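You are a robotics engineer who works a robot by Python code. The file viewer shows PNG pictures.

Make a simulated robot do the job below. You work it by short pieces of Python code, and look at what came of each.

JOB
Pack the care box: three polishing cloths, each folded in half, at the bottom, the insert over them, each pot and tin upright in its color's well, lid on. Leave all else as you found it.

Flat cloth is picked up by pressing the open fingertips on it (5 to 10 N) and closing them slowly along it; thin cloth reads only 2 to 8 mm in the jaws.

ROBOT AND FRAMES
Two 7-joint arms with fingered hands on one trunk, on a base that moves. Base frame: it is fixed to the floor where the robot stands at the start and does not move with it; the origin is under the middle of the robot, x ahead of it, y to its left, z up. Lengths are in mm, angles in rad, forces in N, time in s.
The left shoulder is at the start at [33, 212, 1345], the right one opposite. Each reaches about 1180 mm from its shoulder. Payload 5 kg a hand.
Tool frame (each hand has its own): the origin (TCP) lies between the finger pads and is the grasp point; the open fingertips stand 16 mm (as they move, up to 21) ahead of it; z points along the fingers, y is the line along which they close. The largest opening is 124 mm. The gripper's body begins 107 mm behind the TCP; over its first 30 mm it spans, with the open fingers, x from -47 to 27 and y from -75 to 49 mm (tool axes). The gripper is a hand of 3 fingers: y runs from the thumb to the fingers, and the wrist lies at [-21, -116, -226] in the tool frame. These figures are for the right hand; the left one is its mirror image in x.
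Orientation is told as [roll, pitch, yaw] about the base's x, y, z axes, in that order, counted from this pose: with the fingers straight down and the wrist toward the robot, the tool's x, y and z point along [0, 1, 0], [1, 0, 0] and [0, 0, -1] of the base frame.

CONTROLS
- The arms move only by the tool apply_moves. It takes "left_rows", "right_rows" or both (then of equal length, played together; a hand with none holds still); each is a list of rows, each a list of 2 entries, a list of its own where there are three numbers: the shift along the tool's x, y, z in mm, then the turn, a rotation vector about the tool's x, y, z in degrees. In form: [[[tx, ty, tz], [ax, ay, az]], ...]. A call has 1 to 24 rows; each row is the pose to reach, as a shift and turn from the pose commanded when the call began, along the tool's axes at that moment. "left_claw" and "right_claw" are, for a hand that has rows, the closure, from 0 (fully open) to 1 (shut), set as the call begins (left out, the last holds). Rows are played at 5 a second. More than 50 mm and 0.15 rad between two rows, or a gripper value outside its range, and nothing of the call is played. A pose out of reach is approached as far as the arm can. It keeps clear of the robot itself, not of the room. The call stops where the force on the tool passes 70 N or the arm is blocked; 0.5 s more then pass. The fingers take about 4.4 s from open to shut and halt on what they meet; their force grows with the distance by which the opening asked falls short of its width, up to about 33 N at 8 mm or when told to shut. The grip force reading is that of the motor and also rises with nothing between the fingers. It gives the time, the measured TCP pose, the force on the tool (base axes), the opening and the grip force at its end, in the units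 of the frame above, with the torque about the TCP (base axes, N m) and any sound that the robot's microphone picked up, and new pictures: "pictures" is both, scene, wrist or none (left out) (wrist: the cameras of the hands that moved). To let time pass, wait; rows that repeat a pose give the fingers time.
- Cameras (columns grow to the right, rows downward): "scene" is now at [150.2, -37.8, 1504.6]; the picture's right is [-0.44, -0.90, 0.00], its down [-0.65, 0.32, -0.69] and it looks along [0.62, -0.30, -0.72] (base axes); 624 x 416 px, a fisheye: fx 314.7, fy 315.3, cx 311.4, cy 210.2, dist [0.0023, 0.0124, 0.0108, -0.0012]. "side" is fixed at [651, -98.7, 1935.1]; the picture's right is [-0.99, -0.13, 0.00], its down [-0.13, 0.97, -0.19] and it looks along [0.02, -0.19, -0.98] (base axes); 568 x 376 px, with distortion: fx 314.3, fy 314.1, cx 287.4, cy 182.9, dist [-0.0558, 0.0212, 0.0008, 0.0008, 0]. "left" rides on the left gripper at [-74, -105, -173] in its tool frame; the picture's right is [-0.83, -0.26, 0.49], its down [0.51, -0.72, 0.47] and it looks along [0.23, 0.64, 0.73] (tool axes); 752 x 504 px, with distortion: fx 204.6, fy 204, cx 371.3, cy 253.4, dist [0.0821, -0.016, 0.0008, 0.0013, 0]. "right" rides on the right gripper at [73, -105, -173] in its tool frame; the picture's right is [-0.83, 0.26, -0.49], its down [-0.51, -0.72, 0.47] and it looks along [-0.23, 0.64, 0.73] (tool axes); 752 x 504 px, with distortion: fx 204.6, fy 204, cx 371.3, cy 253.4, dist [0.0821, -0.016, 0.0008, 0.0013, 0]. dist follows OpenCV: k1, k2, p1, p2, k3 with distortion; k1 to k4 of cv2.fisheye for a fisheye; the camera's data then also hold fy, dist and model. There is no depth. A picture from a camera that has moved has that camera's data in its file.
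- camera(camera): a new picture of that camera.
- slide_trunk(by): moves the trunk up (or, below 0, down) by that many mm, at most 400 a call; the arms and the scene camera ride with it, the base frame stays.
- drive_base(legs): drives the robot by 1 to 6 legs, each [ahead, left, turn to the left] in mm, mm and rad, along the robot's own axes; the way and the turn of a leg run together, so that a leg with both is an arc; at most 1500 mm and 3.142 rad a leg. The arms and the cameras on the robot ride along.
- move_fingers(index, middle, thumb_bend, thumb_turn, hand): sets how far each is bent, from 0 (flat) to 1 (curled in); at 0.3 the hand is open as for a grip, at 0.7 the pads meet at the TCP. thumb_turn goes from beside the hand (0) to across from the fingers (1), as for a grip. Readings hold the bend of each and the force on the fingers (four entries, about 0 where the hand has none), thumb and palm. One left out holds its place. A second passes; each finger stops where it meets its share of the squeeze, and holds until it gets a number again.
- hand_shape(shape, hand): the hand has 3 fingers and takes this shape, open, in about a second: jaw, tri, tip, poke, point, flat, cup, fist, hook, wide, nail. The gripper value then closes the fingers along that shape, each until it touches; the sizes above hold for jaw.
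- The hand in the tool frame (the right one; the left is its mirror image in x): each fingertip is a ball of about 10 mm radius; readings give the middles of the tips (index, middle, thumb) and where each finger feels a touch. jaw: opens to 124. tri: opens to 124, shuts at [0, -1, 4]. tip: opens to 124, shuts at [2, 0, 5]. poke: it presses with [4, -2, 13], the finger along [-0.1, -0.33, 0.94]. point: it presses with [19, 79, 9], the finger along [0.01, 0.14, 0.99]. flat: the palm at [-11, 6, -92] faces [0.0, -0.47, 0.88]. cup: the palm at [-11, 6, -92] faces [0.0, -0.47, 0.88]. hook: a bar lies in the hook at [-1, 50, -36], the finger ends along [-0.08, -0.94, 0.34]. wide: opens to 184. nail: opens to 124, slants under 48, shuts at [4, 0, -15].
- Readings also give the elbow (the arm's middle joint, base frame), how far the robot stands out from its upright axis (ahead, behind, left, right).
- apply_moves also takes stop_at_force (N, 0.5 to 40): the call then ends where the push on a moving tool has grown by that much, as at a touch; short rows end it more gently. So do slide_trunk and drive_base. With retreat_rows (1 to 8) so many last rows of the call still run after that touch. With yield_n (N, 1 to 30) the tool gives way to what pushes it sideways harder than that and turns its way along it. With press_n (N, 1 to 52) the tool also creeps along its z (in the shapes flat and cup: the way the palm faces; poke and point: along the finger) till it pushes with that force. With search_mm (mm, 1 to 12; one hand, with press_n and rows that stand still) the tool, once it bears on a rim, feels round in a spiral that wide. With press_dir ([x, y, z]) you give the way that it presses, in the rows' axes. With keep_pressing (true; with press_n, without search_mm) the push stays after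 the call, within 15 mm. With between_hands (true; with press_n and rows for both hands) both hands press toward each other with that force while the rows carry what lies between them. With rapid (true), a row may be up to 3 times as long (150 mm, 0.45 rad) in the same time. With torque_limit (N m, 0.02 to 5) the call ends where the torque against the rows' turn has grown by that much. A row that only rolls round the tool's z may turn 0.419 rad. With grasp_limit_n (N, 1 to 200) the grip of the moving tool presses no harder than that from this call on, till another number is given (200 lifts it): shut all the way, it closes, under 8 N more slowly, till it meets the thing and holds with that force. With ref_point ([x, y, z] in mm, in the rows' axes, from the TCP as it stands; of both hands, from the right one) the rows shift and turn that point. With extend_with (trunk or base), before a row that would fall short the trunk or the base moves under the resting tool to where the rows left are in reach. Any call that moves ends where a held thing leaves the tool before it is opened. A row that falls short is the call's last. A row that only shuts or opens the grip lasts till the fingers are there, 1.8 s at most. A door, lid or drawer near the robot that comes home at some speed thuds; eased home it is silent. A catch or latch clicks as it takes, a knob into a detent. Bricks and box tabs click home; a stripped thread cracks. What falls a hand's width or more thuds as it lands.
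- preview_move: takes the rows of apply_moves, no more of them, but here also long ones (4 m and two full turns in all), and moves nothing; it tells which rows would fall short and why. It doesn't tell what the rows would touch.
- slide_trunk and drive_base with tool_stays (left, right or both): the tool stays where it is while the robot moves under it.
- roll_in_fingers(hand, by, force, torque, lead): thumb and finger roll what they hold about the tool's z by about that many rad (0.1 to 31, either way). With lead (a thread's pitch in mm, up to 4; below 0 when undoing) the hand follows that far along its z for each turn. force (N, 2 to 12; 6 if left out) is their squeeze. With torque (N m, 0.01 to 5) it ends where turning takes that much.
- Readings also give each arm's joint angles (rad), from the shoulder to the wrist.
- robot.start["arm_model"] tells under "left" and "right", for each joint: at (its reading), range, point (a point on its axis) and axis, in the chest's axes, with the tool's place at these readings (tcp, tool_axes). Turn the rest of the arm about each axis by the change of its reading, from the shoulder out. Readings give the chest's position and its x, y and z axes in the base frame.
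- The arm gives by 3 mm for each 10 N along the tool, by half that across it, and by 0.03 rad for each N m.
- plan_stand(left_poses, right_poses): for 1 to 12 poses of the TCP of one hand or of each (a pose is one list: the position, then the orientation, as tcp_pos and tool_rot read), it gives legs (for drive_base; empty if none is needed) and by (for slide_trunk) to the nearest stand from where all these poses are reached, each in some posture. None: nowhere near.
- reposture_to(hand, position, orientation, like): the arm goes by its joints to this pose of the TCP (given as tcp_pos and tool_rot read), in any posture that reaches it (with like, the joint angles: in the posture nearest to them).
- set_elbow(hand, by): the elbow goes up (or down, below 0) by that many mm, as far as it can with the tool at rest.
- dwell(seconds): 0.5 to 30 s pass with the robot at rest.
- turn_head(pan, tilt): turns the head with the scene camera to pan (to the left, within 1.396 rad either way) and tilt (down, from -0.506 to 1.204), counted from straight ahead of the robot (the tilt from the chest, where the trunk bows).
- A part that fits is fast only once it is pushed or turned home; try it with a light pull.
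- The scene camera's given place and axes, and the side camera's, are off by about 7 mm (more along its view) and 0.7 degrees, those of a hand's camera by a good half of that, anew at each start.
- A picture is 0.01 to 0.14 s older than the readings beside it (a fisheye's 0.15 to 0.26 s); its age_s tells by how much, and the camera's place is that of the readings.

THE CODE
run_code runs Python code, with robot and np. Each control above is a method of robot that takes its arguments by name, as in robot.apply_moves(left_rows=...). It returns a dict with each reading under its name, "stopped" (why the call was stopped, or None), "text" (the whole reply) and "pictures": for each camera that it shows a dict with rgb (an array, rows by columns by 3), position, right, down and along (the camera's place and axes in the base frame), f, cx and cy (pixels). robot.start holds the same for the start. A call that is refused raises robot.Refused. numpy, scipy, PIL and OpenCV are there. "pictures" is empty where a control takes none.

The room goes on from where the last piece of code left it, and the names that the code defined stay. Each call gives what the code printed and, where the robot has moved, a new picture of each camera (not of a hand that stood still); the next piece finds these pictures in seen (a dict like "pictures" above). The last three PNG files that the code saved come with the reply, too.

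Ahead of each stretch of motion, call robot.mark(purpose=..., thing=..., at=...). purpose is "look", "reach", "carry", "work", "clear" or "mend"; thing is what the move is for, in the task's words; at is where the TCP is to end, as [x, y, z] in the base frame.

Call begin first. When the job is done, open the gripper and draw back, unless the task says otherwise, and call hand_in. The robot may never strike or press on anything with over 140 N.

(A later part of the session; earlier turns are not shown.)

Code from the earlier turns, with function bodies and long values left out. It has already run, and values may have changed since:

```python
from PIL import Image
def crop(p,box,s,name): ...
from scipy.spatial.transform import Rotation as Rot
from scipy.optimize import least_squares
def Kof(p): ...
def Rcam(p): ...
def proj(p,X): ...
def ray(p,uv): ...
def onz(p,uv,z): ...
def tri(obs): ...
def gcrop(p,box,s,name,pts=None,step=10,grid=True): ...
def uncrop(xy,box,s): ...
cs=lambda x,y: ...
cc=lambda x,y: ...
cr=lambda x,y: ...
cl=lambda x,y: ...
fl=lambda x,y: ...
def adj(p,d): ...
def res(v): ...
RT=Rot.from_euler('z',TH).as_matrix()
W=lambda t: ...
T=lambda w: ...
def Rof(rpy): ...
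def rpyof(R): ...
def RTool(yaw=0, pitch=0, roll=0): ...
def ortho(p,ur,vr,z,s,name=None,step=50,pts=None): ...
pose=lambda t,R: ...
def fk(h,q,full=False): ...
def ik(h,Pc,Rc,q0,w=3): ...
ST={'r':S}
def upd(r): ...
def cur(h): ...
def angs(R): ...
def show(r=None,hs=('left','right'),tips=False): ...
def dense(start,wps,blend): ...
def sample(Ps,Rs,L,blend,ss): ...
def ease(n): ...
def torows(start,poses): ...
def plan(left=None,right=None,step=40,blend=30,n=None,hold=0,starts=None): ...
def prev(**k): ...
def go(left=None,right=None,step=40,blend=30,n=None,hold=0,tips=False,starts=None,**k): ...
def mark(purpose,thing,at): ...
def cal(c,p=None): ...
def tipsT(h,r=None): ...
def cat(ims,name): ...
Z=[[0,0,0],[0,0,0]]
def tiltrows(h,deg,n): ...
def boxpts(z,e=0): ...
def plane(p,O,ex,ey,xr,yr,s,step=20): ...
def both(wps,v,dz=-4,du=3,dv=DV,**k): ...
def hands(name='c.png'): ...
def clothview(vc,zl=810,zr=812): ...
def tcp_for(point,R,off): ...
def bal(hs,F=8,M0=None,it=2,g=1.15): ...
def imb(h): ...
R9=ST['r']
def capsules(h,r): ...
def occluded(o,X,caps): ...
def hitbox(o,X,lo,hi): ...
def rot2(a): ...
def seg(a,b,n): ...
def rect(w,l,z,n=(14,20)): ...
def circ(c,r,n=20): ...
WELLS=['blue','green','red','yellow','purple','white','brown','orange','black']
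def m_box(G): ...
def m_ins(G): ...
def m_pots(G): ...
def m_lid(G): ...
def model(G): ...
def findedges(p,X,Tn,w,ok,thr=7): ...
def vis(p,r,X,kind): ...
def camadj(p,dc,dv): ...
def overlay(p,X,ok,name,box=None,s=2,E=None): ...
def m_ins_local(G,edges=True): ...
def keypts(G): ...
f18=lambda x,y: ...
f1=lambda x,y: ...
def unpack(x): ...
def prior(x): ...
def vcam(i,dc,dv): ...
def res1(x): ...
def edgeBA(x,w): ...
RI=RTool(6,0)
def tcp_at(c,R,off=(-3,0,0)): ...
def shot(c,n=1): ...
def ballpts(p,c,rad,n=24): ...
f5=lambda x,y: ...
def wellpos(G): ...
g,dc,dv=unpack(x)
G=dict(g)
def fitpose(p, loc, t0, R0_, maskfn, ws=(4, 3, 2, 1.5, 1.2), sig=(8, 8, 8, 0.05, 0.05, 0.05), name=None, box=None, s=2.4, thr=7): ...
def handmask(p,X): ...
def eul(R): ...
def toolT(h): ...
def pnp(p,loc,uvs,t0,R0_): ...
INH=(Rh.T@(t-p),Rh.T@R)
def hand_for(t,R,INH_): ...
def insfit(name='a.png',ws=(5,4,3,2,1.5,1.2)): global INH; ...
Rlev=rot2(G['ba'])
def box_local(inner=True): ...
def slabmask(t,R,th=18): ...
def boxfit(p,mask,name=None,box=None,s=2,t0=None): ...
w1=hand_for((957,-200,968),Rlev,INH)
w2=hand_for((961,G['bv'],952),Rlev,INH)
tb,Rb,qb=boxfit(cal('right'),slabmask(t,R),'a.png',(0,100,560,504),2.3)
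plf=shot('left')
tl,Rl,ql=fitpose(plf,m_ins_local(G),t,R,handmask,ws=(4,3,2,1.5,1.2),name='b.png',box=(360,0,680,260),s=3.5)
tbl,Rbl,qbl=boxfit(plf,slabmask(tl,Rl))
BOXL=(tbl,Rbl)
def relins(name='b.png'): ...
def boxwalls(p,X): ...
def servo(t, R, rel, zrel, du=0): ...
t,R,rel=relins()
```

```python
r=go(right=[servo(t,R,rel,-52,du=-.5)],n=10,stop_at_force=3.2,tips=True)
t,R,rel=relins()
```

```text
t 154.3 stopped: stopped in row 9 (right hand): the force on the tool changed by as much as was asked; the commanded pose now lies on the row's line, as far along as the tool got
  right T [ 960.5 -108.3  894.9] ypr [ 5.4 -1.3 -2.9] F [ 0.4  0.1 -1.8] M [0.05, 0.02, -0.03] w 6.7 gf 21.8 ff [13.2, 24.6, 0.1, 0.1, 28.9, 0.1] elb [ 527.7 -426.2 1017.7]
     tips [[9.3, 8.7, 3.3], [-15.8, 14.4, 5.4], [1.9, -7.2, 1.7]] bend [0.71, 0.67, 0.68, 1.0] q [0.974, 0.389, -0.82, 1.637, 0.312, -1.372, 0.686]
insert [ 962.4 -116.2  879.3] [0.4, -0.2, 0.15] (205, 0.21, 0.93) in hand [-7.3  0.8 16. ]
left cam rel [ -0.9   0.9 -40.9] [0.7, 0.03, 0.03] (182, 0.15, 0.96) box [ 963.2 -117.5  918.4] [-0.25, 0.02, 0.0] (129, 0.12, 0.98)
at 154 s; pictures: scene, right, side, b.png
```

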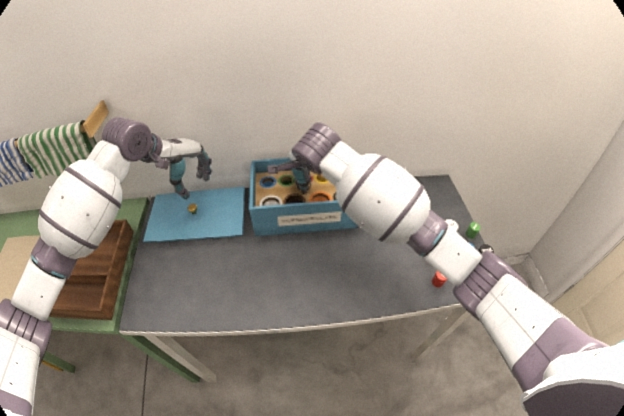

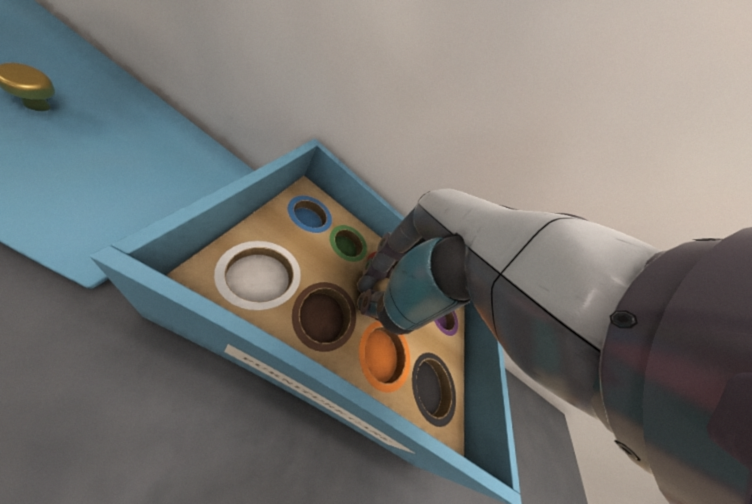

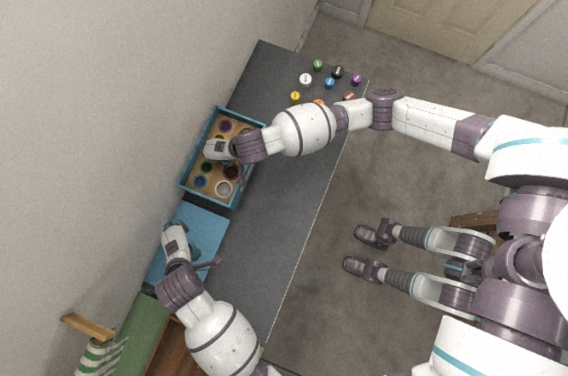

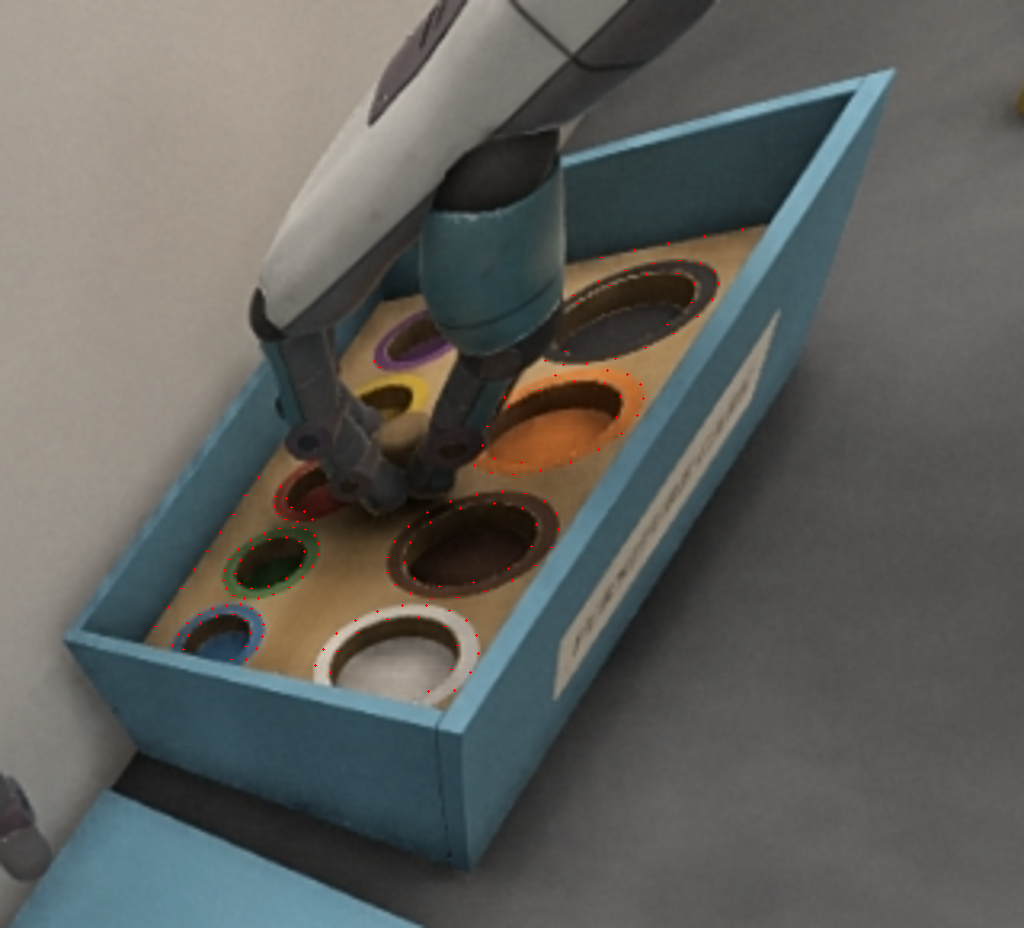

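```python
mark('clear','insert',(958,-112,960))
p,Rr=cur('right')
r=go(right=[(p+[1,-2,1],Rr)],n=6,right_claw=.64,tips=True)
t,R,q=insfit(None)
r=go(right=[((960,-112,935),RI),((945,-125,962),RI)],step=25,blend=15)
pr=shot('right');plf=shot('left');PB=dict(seen);RB=ST['r']
insmask=lambda p,X:handmask(p,X)&~boxwalls(p,X)
tI,RIns,q=fitpose(pr,m_ins_local(G,False),t,R,insmask,ws=(3,2,1.5,1.2),name='a.png',box=(100,150,520,504),s=2.6);print('insert (right cam)',tI,eul(RIns),q)
tb,Rb,qb=boxfit(pr,handmask);print('box',tb,eul(Rb),qb)
tl,Rl,ql=fitpose(plf,m_ins_local(G,False),t+[0,0,-2],R,insmask,ws=(3,2,1.5,1.2));print('insert (left cam)',tl,eul(Rl),ql)
# finger joints of the right hand at 24 mm opening, from the left camera
pv=vcam(16,dc,dv);Rr=Rof(R9['right_tool_rot']);O=np.array(R9['right_tcp_pos'])+dv[8][:3]
def onx(uv,x0):
    d=Rr.T@ray(pv,uv);o=Rr.T@(pv['position']-O);return o+d*(x0-o[0])/d[0]
f24=lambda x,y:uncrop((x,y),(200,20),2.4)
for n,uv,x0 in(('tip',(676,428),8),('DIP',(626,416),17),('PIP',(585,358),19),('thumbIP',(843,433),11),('thumbtip',(800,452),0)): print(n,onx(f24(*uv),x0))
print(R9['right_fingertips'])
```

```text
t 157.8 stopped: None
  right T [ 961.3 -109.9  896.7] ypr [ 5.4 -1.3 -3. ] F [-0.2  1.   2.5] M [-0.02, 0.07, -0.05] w 45.6 gf 0.0 ff [0.0, 0.0, 0.0, 0.0, 2.5, 0.0] elb [ 529.  -426.7 1019.2]
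     tips [[9.2, 31.9, 5.0], [-16.5, 32.2, 4.8], [0.6, -34.9, 3.6]] bend [0.56, 0.56, 0.55, 1.0] q [0.976, 0.389, -0.819, 1.635, 0.316, -1.374, 0.682]
insert [ 962.1 -116.7  879.5] [0.52, -0.15, 0.15] (189, 0.21, 0.96) in hand [-5.9 -0.3 17.6]
t 159.3 stopped: None
  right T [ 944.8 -125.   961.1] ypr [ 5.8  0.3 -0. ] F [ 0.   0.2 -0.1] M [-0.03, 0.01, -0.02] w 44.7 gf 0.0 ff [0.1, 0.0, 0.0, 0.1, 0.0, 0.0] elb [ 534.1 -446.3 1034. ]
insert (right cam) [ 961.8 -116.8  879.6] [0.66, 0.24, 0.45] (195, 0.17, 0.96)
box [ 962.7 -117.1  920.6] [-0.09, -0.11, 0.03] (127, 0.12, 0.98)
insert (left cam) [ 962.  -117.4  877.2] [0.58, 0.06, -0.02] (243, 0.15, 0.96)
tip [ 8.  15.6  3.1]
DIP [17.  29.5 -8.8]
PIP [ 19.   40.2 -38.7]
thumbIP [ 11. -39. -19.]
thumbtip [  0.  -23.9   9.6]
[[8.3, 21.3, 4.8], [-16.1, 21.9, 5.4], [0.4, -22.5, 3.6]]
at 159 s; pictures: scene, right, side, a.png
```

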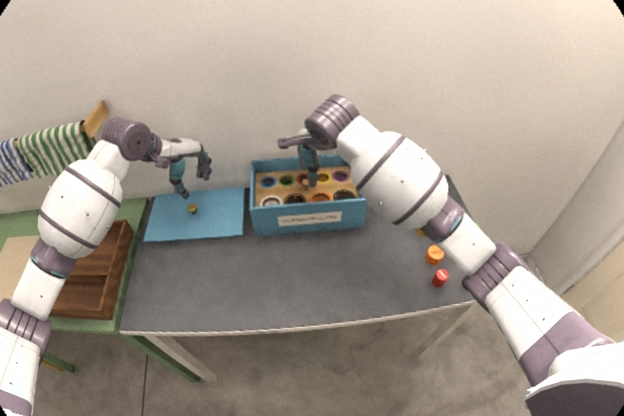

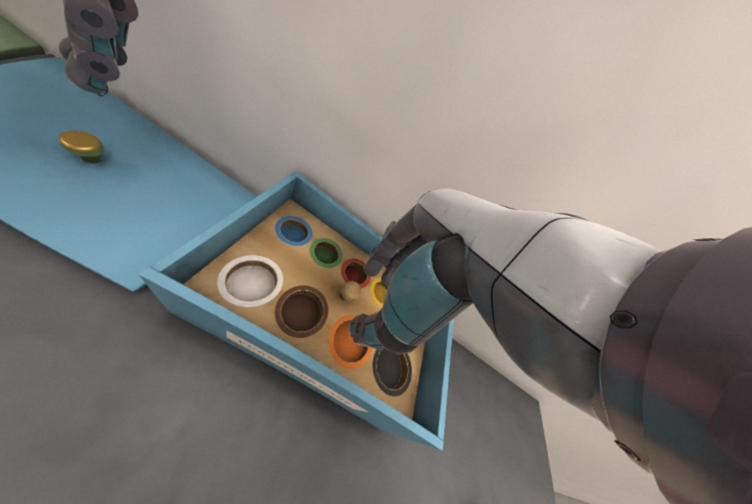

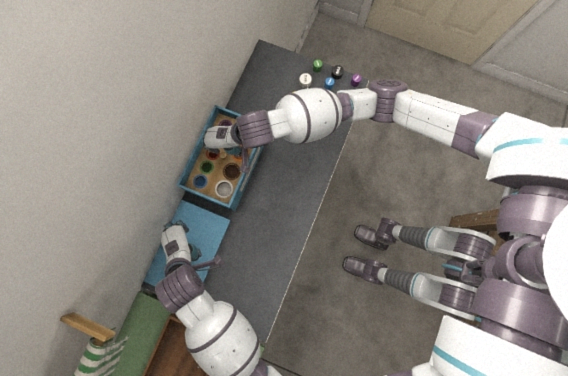

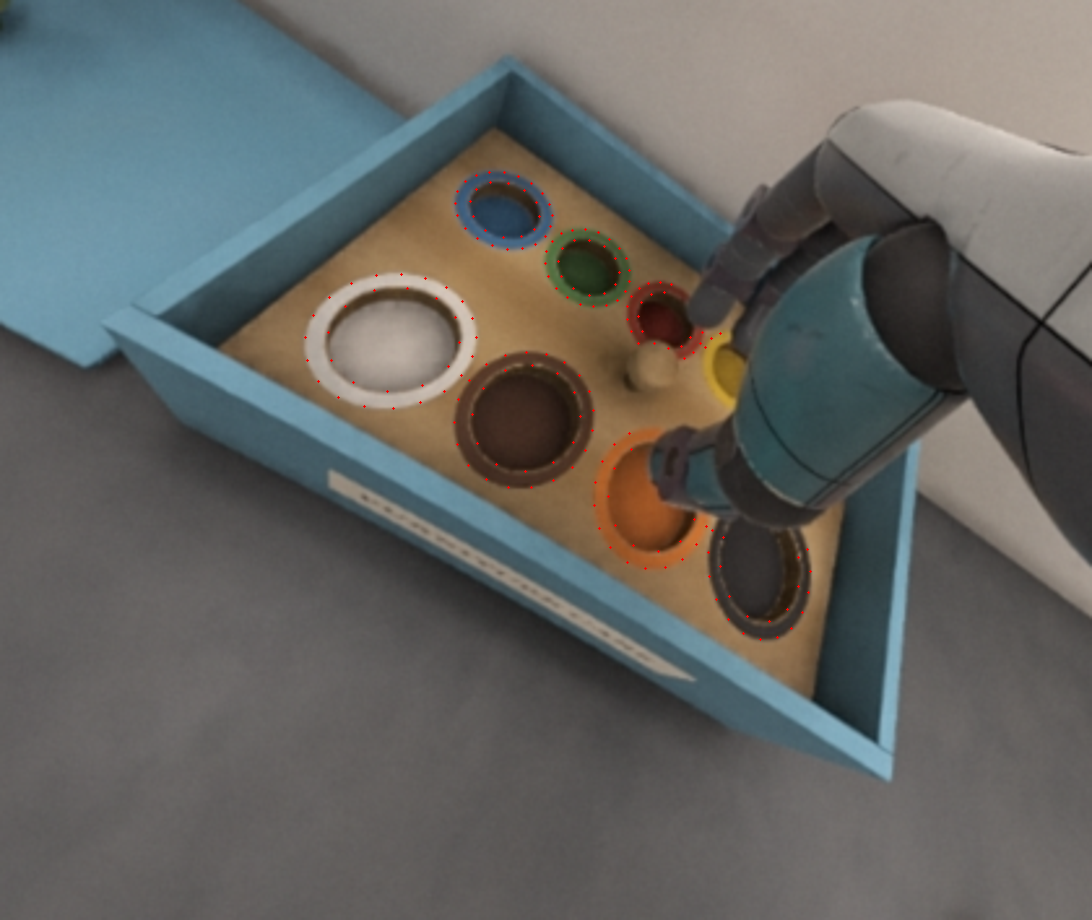

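```python
INSB=(tI.copy(),rot2(np.radians(.62)));INSL=(tl.copy(),rot2(np.radians(.58)))
ZT=806.3
def dims(n): return (G['pr'],G['pz']-ZT) if WELLS.index(n)<5 else (G['tr'],G['tz']-ZT)
def capsules(h,r):
    sx=1 if h=='right' else -1
    tp=np.array(r[h+'_fingertips'])+([-.7,-2.2,1.2] if h=='right' else 0);C=[]
    for i,x in((0,10),(1,-17)):
        t=tp[i];k=np.clip((t[1]-10)/60,-.3,1)
        d=t+[0,15-6*k,-12-3*k];pp=np.array([x*sx,t[1]+27-18*k,-38.]);m=np.array([x*sx,38,-85.])
        C+=[(t,d,9),(d,pp,10.5),(pp,m,13)]
    t=tp[2];k=np.clip((-t[1]-10)/60,-.3,1);ip=t+[0,-14+16*k,-26];mc=np.array([0,t[1]*.5-26,-62.])
    C+=[(t,ip,10.5),(ip,mc,13),(mc+[0,0,-5],np.array([0,-36,-100.]),22),(np.array([-4*sx,28,-98.]),np.array([-10*sx,-60,-165.]),33),(np.array([-10*sx,-60,-165.]),np.array([-21*sx,-116,-226.]),50)]
    P=np.array(r[h+'_tcp_pos']);R=Rof(r[h+'_tool_rot'])
    return [(P+R@a,P+R@b,rad) for a,b,rad in C]
def cylpts(c,ax,rad,h,cam):
    # c: bottom centre, ax: axis, cam: camera place, all in one frame
    e1=np.cross(ax,[0,1,0.]);e1/=np.linalg.norm(e1);e2=np.cross(ax,e1)
    d=cam-c;a0=np.arctan2(d@e2,d@e1);half=np.arccos(min(1,rad/np.hypot(d@e1,d@e2)))
    rv=lambda a:np.cos(a)[:,None]*e1+np.sin(a)[:,None]*e2;tv=lambda a:-np.sin(a)[:,None]*e1+np.cos(a)[:,None]*e2
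    a=a0+np.arange(32)*2*np.pi/32;P=[c+h*ax+rad*rv(a)];Tn=[tv(a)]
    a=a0+np.linspace(-.92,.92,18)*half;P.append(c+rad*rv(a));Tn.append(tv(a))
    for s in(-1,1):
        z=np.linspace(.12,.88,10)[:,None]*h;P.append(c+rad*rv(np.array([a0+s*half]))+z*ax);Tn.append(np.tile(ax,(10,1)))
    return np.vstack(P),np.vstack(Tn)
def fitcyl(views,c0,ax0,rad,h,sig=(4,4,2,.06,.06),ws=(3,2.2,1.6,1.3),name=None):
    # views: (picture, t, R, mask): frame -> table axes as that camera sees it
    d=np.zeros(5);sig=np.array(sig,float)
    def pose(d): ax=ax0+[d[3],d[4],0];ax=ax/np.linalg.norm(ax);return c0+d[:3]+(ax0-ax)*h*.8,ax
    def pts(d,v):
        p,t,R,_=v;c,ax=pose(d);P,Tn=cylpts(c,ax,rad,h,R.T@(T(p['position'])-t));return W(P@R.T+t),W(Tn@R.T)
    for w in ws:
        E=[]
        for v in views: X,Tn=pts(d,v);E.append(findedges(v[0],X,Tn,w,v[3](v[0],X),5))
        cc=max(.5,w/3)
        ee=lambda d:np.concatenate([((proj(v[0],pts(d,v)[0][ok])-uv[ok])*nn[ok]).sum(1) if ok.any() else np.zeros(0) for v,(ok,uv,nn) in zip(views,E)])
        def f(d): e=ee(d);return np.r_[np.sign(e)*np.sqrt(np.log1p((e/cc)**2))*cc/.5,d/sig]
        d=least_squares(f,d,x_scale=[1,1,1,.03,.03]).x
    e=ee(d);c,ax=pose(d)
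    if name:
        ims=[]
        for v,(ok,_,_) in zip(views,E):
            X=pts(d,v)[0];m=proj(v[0],X.mean(0))[0].astype(int);ims.append(overlay(v[0],X,ok,None,(m[0]-55,m[1]-55,m[0]+55,m[1]+55),6))
        cat(ims,name)
    return c,ax,([int(o[0].sum()) for o in E],round(float(np.median(abs(e))),2),round(float((abs(e)<.6).mean()),2))
POT={}
def pick(n,yaw,pitch,grip_h,via,step=42):
    rad,h=dims(n);Rg=RTool(yaw,pitch);c=np.array([G[n+'_u'],G[n+'_v'],ZT])
    tg=tcp_at(c+[0,0,grip_h],Rg,(-4,-2.5,4.3))
    mark('reach',n+(' pot' if rad<20 else ' tin'),tg)
    up=tg+[0,0,55]
    r=go(right=[(np.array(v,float),Rg) if len(v)==3 else v for v in via]+[(up,Rg),(tg,Rg)],step=step,blend=30,right_claw=1-(2*rad+13)/124)
    if r['stopped']: return
    r=upd(robot.apply_moves(right_rows=[Z],right_claw=1,grasp_limit_n=10));show(hs=['right'],tips=True);print(r.get('right_touch'))
    pr=shot('right');p,Rh=toolT('right')
    c1,ax,q=fitcyl([(pr,np.zeros(3),np.eye(3),handmask)],c,np.array([0,0,1.]),rad,h,sig=(4,4,.7,.02,.02),name='a.png')
    POT.update(n=n,c=Rh.T@(c1-p),ax=Rh.T@ax);print(n,'at',c1,'moved',c1-c,np.degrees(ax[:2]),q,'in hand',POT['c'],'top',POT['c']+h*POT['ax'])
pick('yellow',4,-8,29.5,[(860,-340,965)])
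```

```text
t 162.2 stopped: None
  right T [ 827.6 -439.2  840.8] ypr [ 4.2 -8.2 -0.2] F [0.  0.3 0.1] M [-0.08, 0.01, -0.03] w 46.2 gf 0.2 ff [0.0, 0.0, 0.0, 0.0, 0.0, 0.2] elb [ 286.4 -664.9 1083.1]
t 163.8 stopped: None
  right T [ 827.5 -439.   840.5] ypr [ 4.1 -8.2 -0.2] F [-0.2  0.4  0.1] M [-0.07, -0.02, -0.04] w 27.5 gf 7.0 ff [2.7, 2.6, 0.1, 0.0, 5.6, 0.0] elb [ 286.4 -664.7 1082. ]
     tips [[8.4, 23.6, 5.2], [-15.8, 23.1, 5.7], [1.0, -24.5, 2.9]] bend [0.61, 0.62, 0.61, 1.0] q [0.415, 1.005, -0.449, 1.911, 0.531, -0.85, 0.621]
[[6.4, 16.2, 3.6], [-12.6, 15.6, 4.5], [-1.5, -15.3, 4.0]]
yellow at [ 827.5 -442.4  805.9] moved [ 2.  -0.1 -0.4] [-2.1  0.1] ([35], 0.21, 0.97) in hand [-3.3 -5.1 34.2] top [-3.3 -0.9 -5.9]
at 164 s; pictures: scene, right, side, a.png
```

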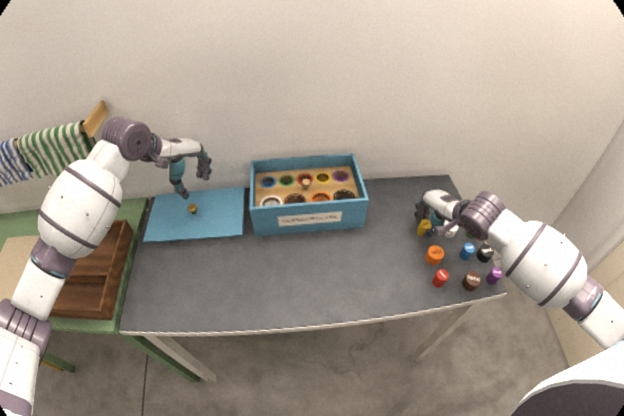

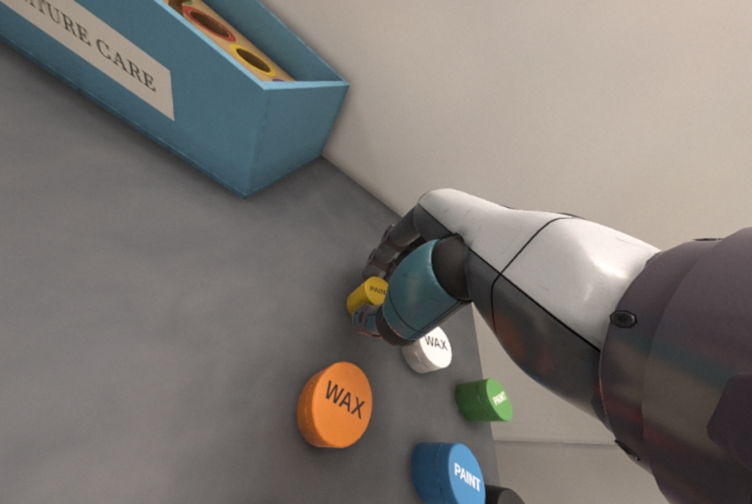

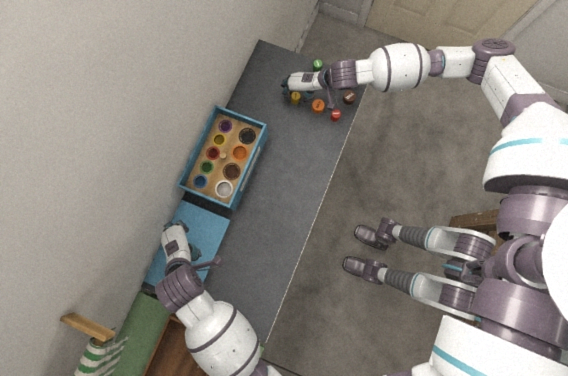

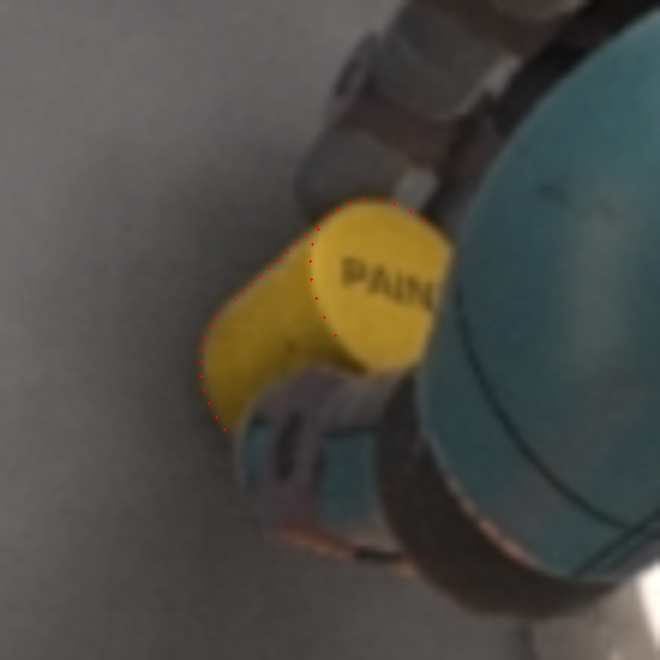

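```python
ps=shot('scene');pd=shot('side');pl=shot('left');pr=shot('right')
cat([Image.fromarray(ps['rgb']).resize((936,624),Image.BICUBIC),Image.fromarray(pd['rgb']).resize((852,564),Image.BICUBIC)],'a.png')
cat([Image.fromarray(pl['rgb']),Image.fromarray(pr['rgb'])],'b.png')
```

```text
at 164 s; pictures: a.png, b.png
```

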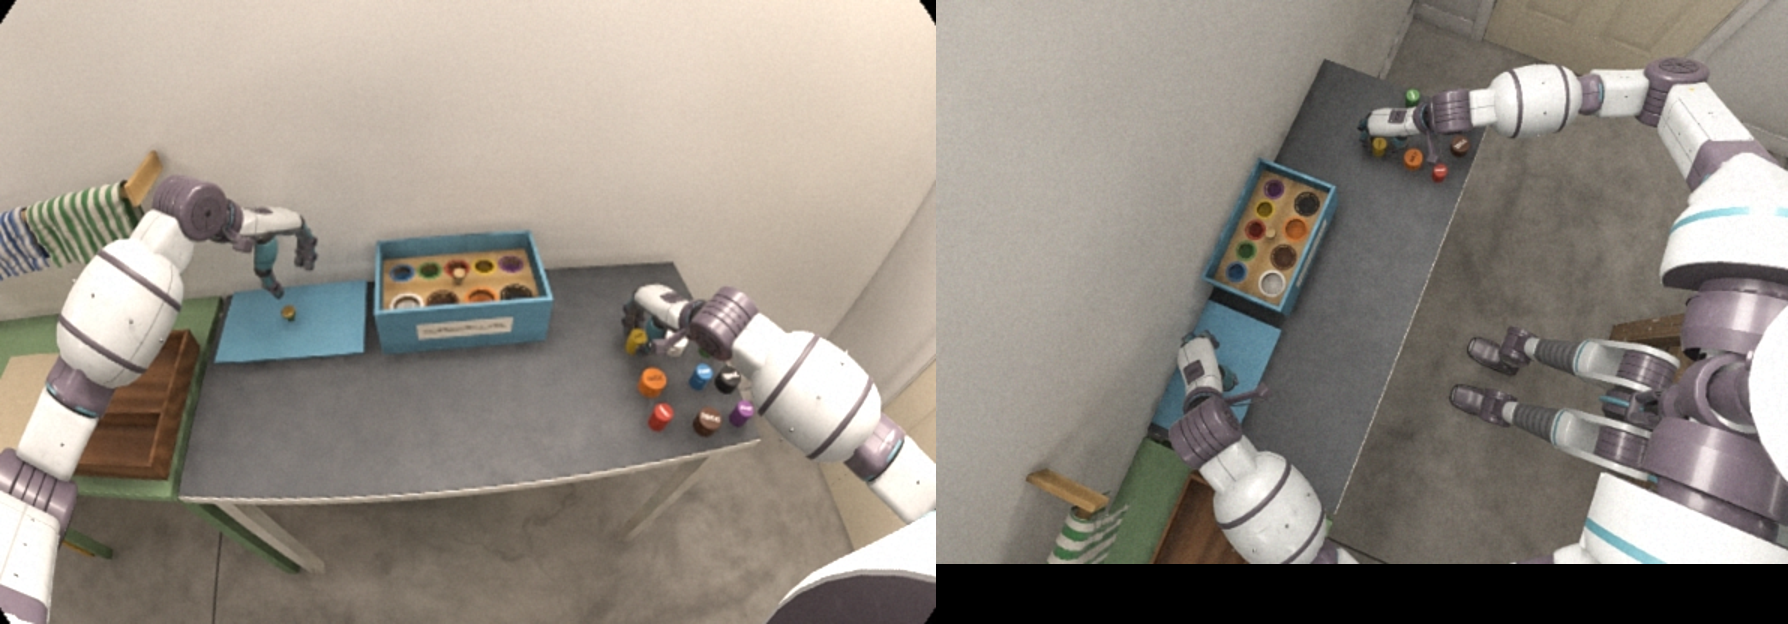

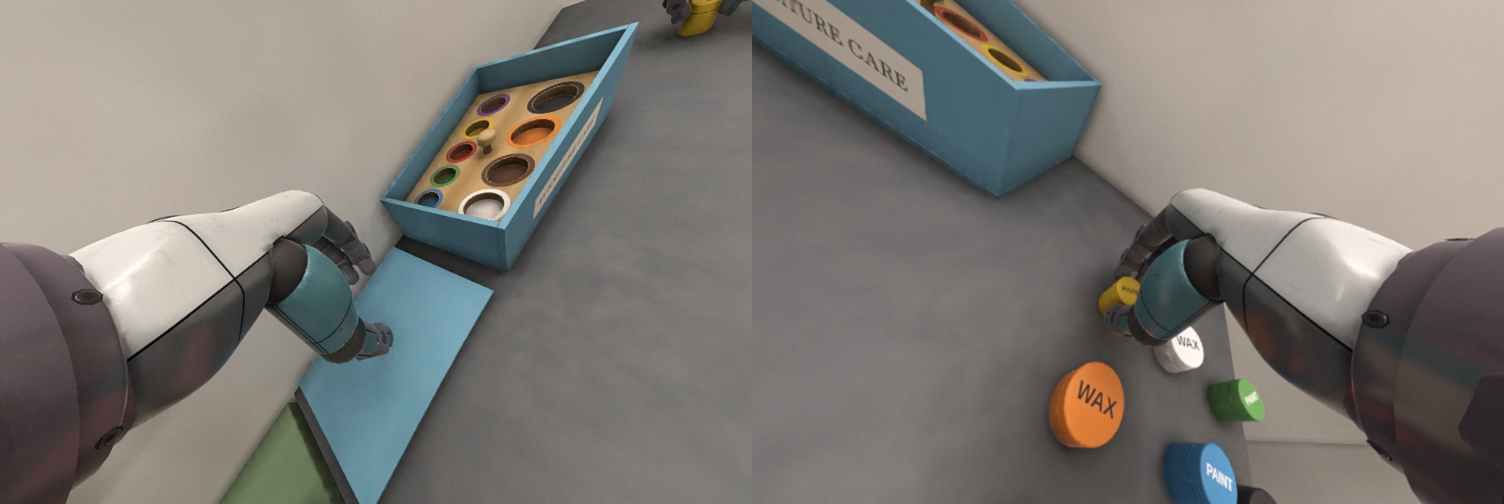

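```python
def upright(yaw,pitch):
    # tool rotation (table axes) near RTool(yaw,pitch) that makes the held thing's axis vertical
    R=RT.T@RTool(yaw,pitch);a=R@POT['ax'];v=np.cross(a,[0,0,1.]);s=np.linalg.norm(v)
    return Rot.from_rotvec(v/s*np.arcsin(s)).as_matrix()@R if s>1e-9 else R
def wellT(n): return INSB[0]+INSB[1]@wellpos(G)[n]
def look(name='a.png',sig=(4,4,2,.06,.06)):
    n=POT['n'];rad,h=dims(n);pr=shot('right');pl=shot('left');p,Rh=toolT('right')
    tr,Rr,qr=fitpose(pr,m_ins_local(G,False),INSB[0],INSB[1],insmask,ws=(3,2,1.5,1.2),sig=(4,4,3,.01,.01,.01))
    tl,Rl,ql=fitpose(pl,m_ins_local(G,False),INSL[0],INSL[1],insmask,ws=(3,2,1.5,1.2),sig=(4,4,3,.01,.01,.01))
    print('insert R',tr,qr,' L',tl,ql)
    c0=Rr.T@(p+Rh@POT['c']-tr);a0=Rr.T@Rh@POT['ax'];w=wellpos(G)[n]
    vs=[(pr,tr,Rr,insmask),(pl,tl,Rl,insmask)]
    c,ax,q=fitcyl(vs,c0,a0,rad,h,sig=sig,name=name)
    print('pred',c0-w,np.degrees(a0[:2]).round(1),'fit',c-w,np.degrees(ax[:2]).round(1),q)
    LK.update(c=c,ax=ax,tr=tr,Rr=Rr,tl=tl,Rl=Rl,vs=vs,w=w,c0=c0,a0=a0)
    return c-w,ax
LK={}
p0,R0h=toolT('right')
Rp=RT.T@RTool(2,-8)
print('axis then',np.degrees((Rp@POT['ax'])[:2]))
tg=wellT('yellow')+[0,0,14]-Rp@POT['c'];print(tg)
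wp=[(p0+[0,0,70],RT@R0h),(np.array([900,-330,985.]),RT@Rp),(tg+[-6,-12,58],RT@Rp),(tg,RT@Rp)]
print(robot.preview_move(**plan(right=wp,step=42,blend=40))['text'][:300])
mark('carry','yellow pot',tg+[0,0,-22])
r=go(right=wp,step=42,blend=40,tips=True)
print(look())
```

```text
axis then [-1.9 -0. ]
[1006.9 -166.6  928.2]
every row is in reach
right fingertips at the last pose, as now bent (base frame): [[960.0, -409.0, 927.0], [954.0, -433.0, 927.0], [912.0, -406.0, 922.0]]
t 166.9 stopped: None
  right T [1007.8 -166.1  928.5] ypr [ 2.2 -7.8  0. ] F [-0.2  0.3 -0.6] M [-0.06, -0.02, -0.02] w 24.6 gf 6.9 ff [3.1, 2.7, 0.0, 0.0, 6.2, 0.0] elb [ 522.4 -454.3 1028. ]
     tips [[8.6, 23.2, 4.5], [-15.2, 22.3, 4.6], [-0.2, -23.9, 3.4]] bend [0.61, 0.62, 0.62, 1.0] q [0.974, 0.447, -0.737, 1.62, 0.312, -1.253, 0.681]
insert R [ 962.5 -116.4  879.5] (245, 0.19, 0.96)  L [ 962.  -117.2  877.6] (236, 0.18, 0.93)
pred [ 0.1  0.2 14.9] [-1.8  0.4] fit [-1.   0.7 15. ] [-2.8  0. ] ([33, 53], 0.17, 0.91)
(array([-1. ,  0.7, 15. ]), array([-0.,  0.,  1.]))
at 167 s; pictures: scene, right, side, a.png
```

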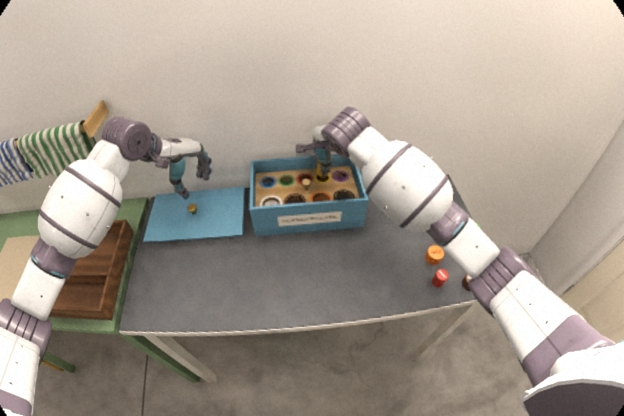

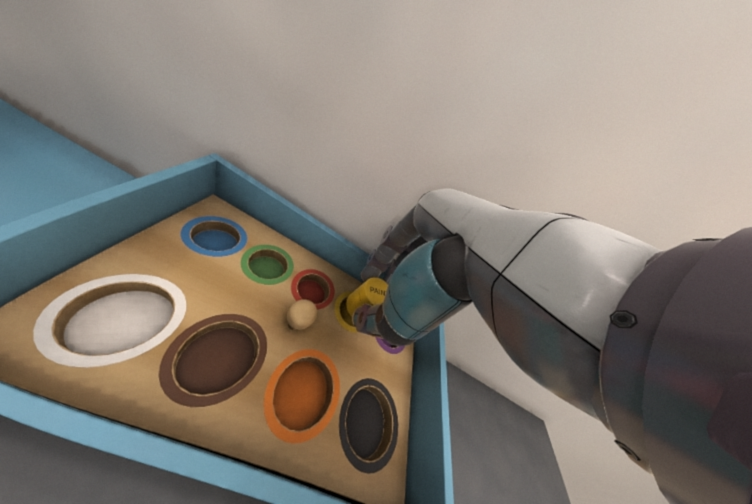

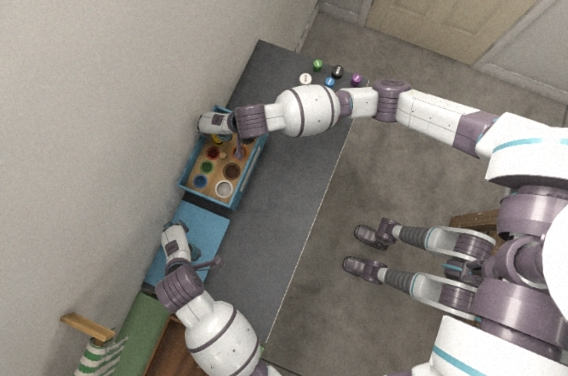

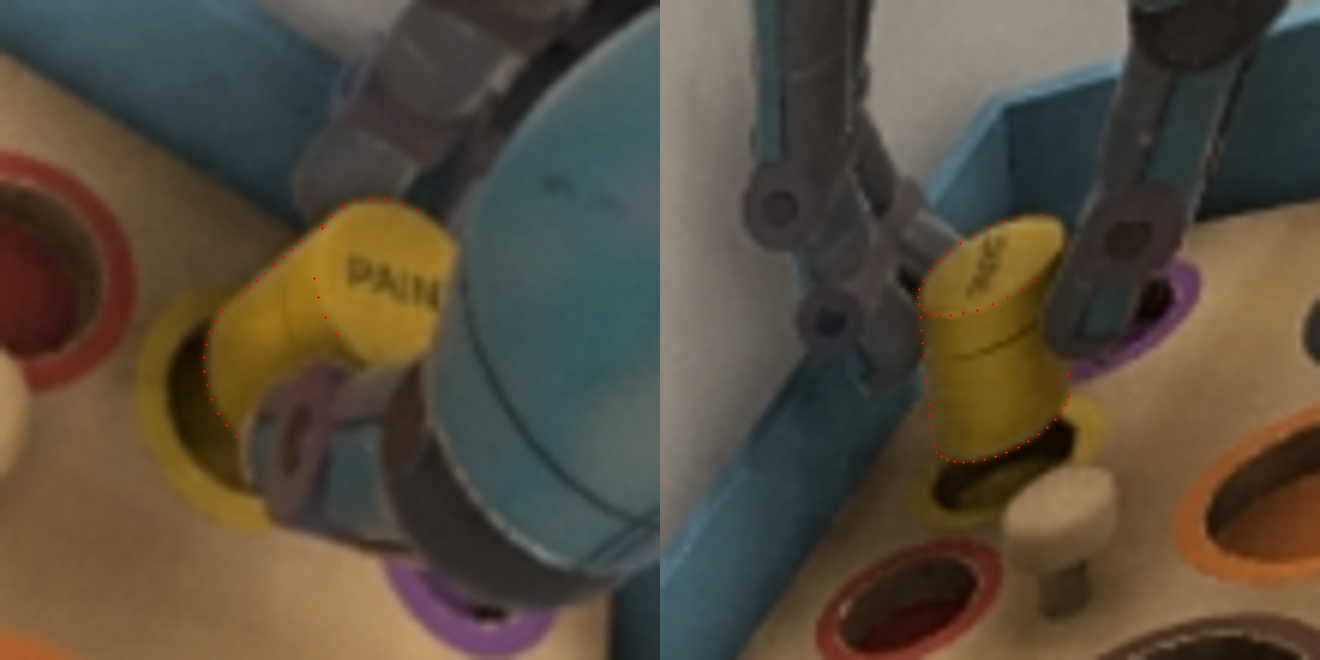

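```python
def lower(d,depth,stop=2.5,R=None):
    p,Rb=cur('right');d=np.array(d,float)
    Rn=Rb if R is None else RT@R
    c=p+(RT.T@Rb)@POT['c']      # bottom centre, told frame
    at=lambda q:q-(RT.T@Rn)@POT['c']
    q1=c-[d[0],d[1],d[2]-5];q2=c-[d[0],d[1],d[2]+depth]
    r=go(right=[(at(q1),Rn),(at(q2),Rn)],step=8,blend=3,tips=True,stop_at_force=stop);print('aimed',at(q2));return r
r=lower([-.6,.6,15],9)
print(look())
```

```text
t 168.5 stopped: stopped in row 5 (right hand): the force on the tool changed by as much as was asked; the commanded pose now lies on the row's line, as far along as the tool got
  right T [1007.7 -167.4  913.5] ypr [ 2.1 -7.8  0. ] F [-0.5  0.4 -0.2] M [-0.07, -0.03, -0.04] w 24.4 gf 7.7 ff [3.9, 3.6, 0.0, 0.0, 7.1, 0.0] elb [ 517.1 -453.6 1021.9]
     tips [[7.4, 23.3, 4.8], [-15.2, 22.3, 4.6], [0.7, -24.0, 3.9]] bend [0.61, 0.62, 0.63, 1.0] q [0.958, 0.445, -0.737, 1.607, 0.3, -1.229, 0.682]
aimed [1008.4 -166.7  904.5]
insert R [ 962.6 -116.6  879.3] (236, 0.19, 0.93)  L [ 961.8 -117.3  877.5] (222, 0.17, 0.92)
pred [-0.1 -0.9 -0. ] [-1.9  0.3] fit [-1.9  0.5  0. ] [-2.  -1.5] ([34, 53], 0.32, 0.76)
(array([-1.9,  0.5,  0. ]), array([-0., -0.,  1.]))
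at 168 s; pictures: scene, right, side, a.png
```

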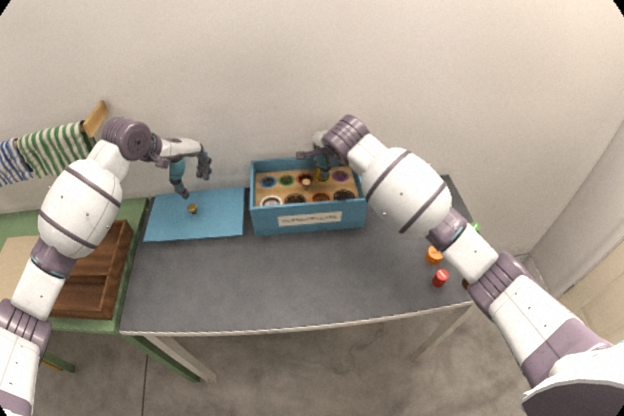

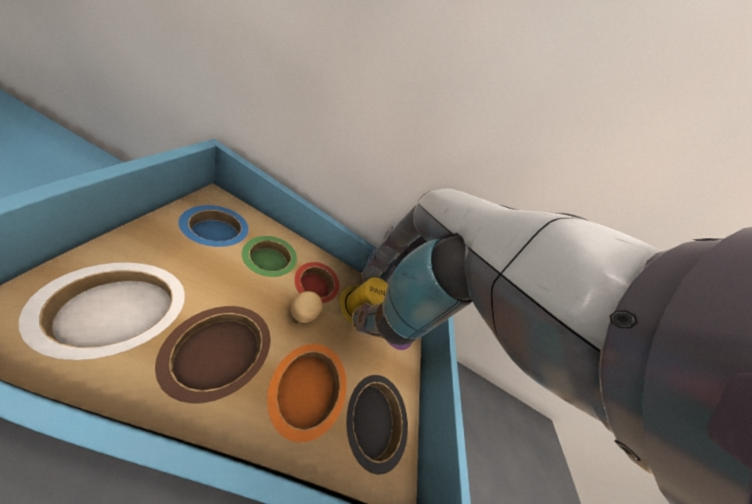

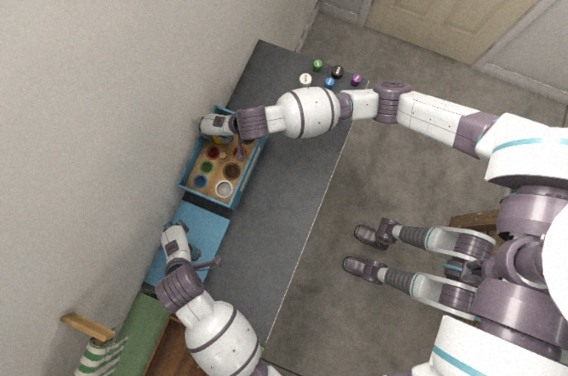

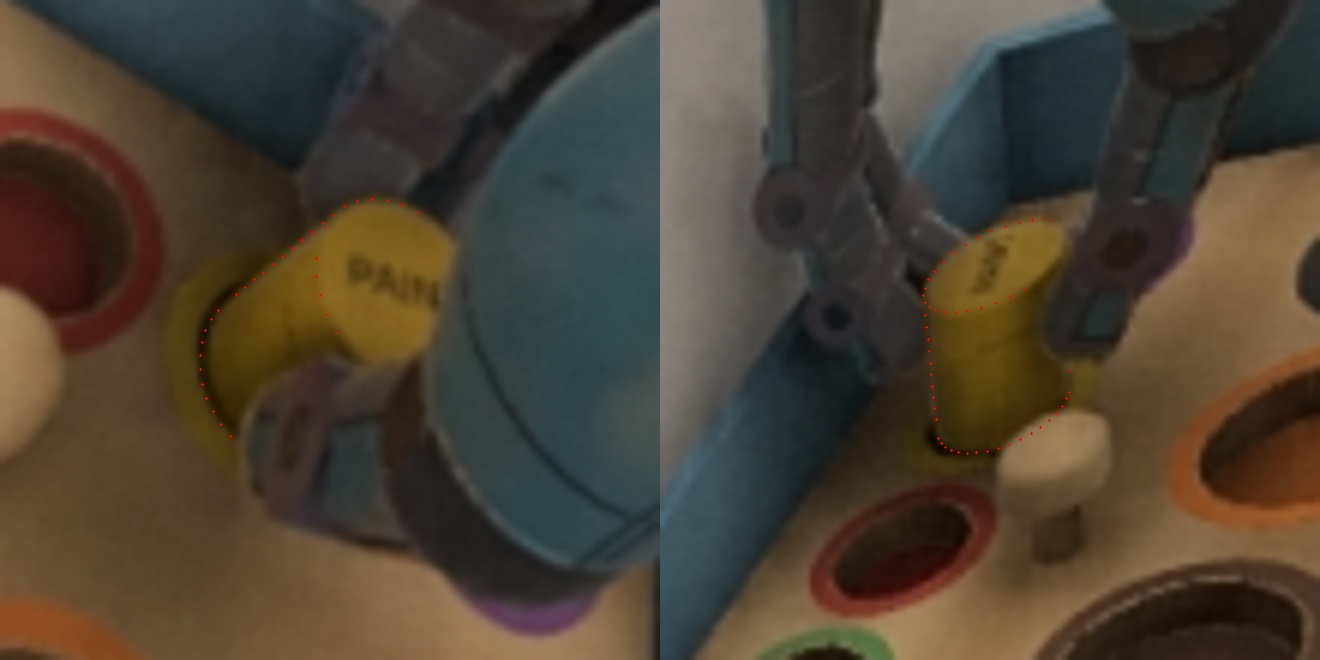

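```python
def wellview(n,name='b.png',z=0,s=8,Rr=40,N=4):
    from PIL import ImageDraw
    w=wellpos(G)[n];ims=[]
    for c,t,R in(('right',LK['tr'],LK['Rr']),('left',LK['tl'],LK['Rl'])):
        p=shot(c,N);O=W(t+R@(w+[0,0,z]));ex=RT@R@np.array([0,-1.,0]);ey=RT@R@np.array([-1.,0,0])
        im=plane(p,O,ex,ey,(-Rr,Rr),(-Rr,Rr),s,step=20);a=np.array(im).astype(float);im=Image.fromarray((255*(a/255)**.65).astype(np.uint8));d=ImageDraw.Draw(im)
        rr=G['hb'] if WELLS.index(n)<5 else G['hf']
        for an in np.arange(0,360,10):
            x=(Rr+rr*np.cos(np.radians(an)))*s;y=(Rr+rr*np.sin(np.radians(an)))*s;d.ellipse([x-1,y-1,x+1,y+1],fill='cyan')
        ims.append(im)
    cat(ims,name)
wellview('yellow')
print(ST['r']['text'][:200])
```

```text
time: 168.5
left_tcp_pos: [939.7, -60.3, 964.8]
left_tool_rot: [0.004, 0.002, -0.81]
left_ft_force: [-0.3, -0.2, 0.2]
left_wrist_torque: [0.05, -0.03, 0.03]
left_grip_width: 54.8
left_gripper_force: 0
at 168 s; pictures: b.png
```

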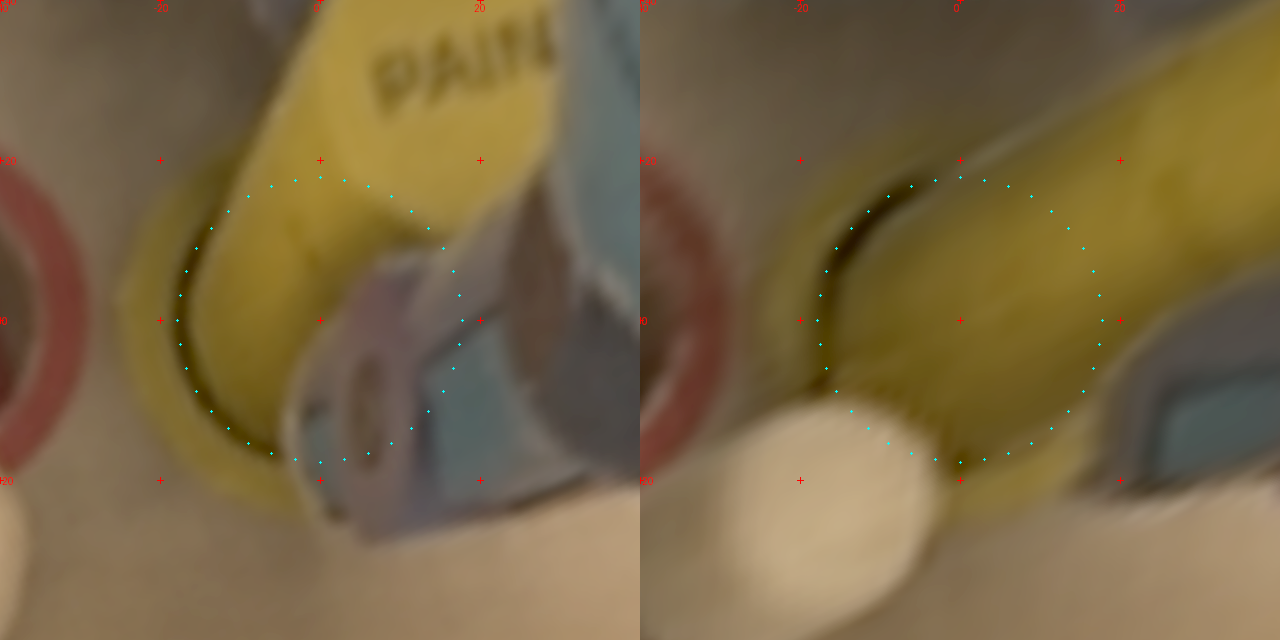

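```python
pl=shot('left',4);pr=shot('right',4);p,Rh=toolT('right')
print('left cam',T(pl['position']),'right cam',T(pr['position']))
off=LK['tl']-LK['tr']
ims=[]
for x in (17,-8):
    O=p+off+Rh@np.array([x,0,0]);O[0]=1000;O[2]=920+off[2]
    im=plane(pl,W(O),RT@np.array([-1.,0,0]),np.array([0,0,-1.]),(-70,20),(-60,40),7,step=10);a=np.array(im).astype(float);ims.append(Image.fromarray((255*(a/255)**.65).astype(np.uint8)))
cat(ims,'a.png')
print(BOXL, G['bu']+G['bW']/2-G['bt'], G['bz'], off)
pd=shot('side',4);m=proj(pd,W(np.array([[1030,-170,920.]])))[0].astype(int);crop(pd,(m[0]-40,m[1]-40,m[0]+40,m[1]+40),8,'b.png')
```

```text
left cam [ 800.2  169.6 1139.8] right cam [ 874.4 -101.2 1069.5]
(array([ 963.4, -117.4,  918.6]), array([[ 1.,  0.,  0.],
       [-0.,  1., -0.],
       [-0.,  0.,  1.]])) 1051.6914201047787 919.5676210169302 [-0.8 -0.7 -1.8]
at 168 s; pictures: a.png, b.png
```

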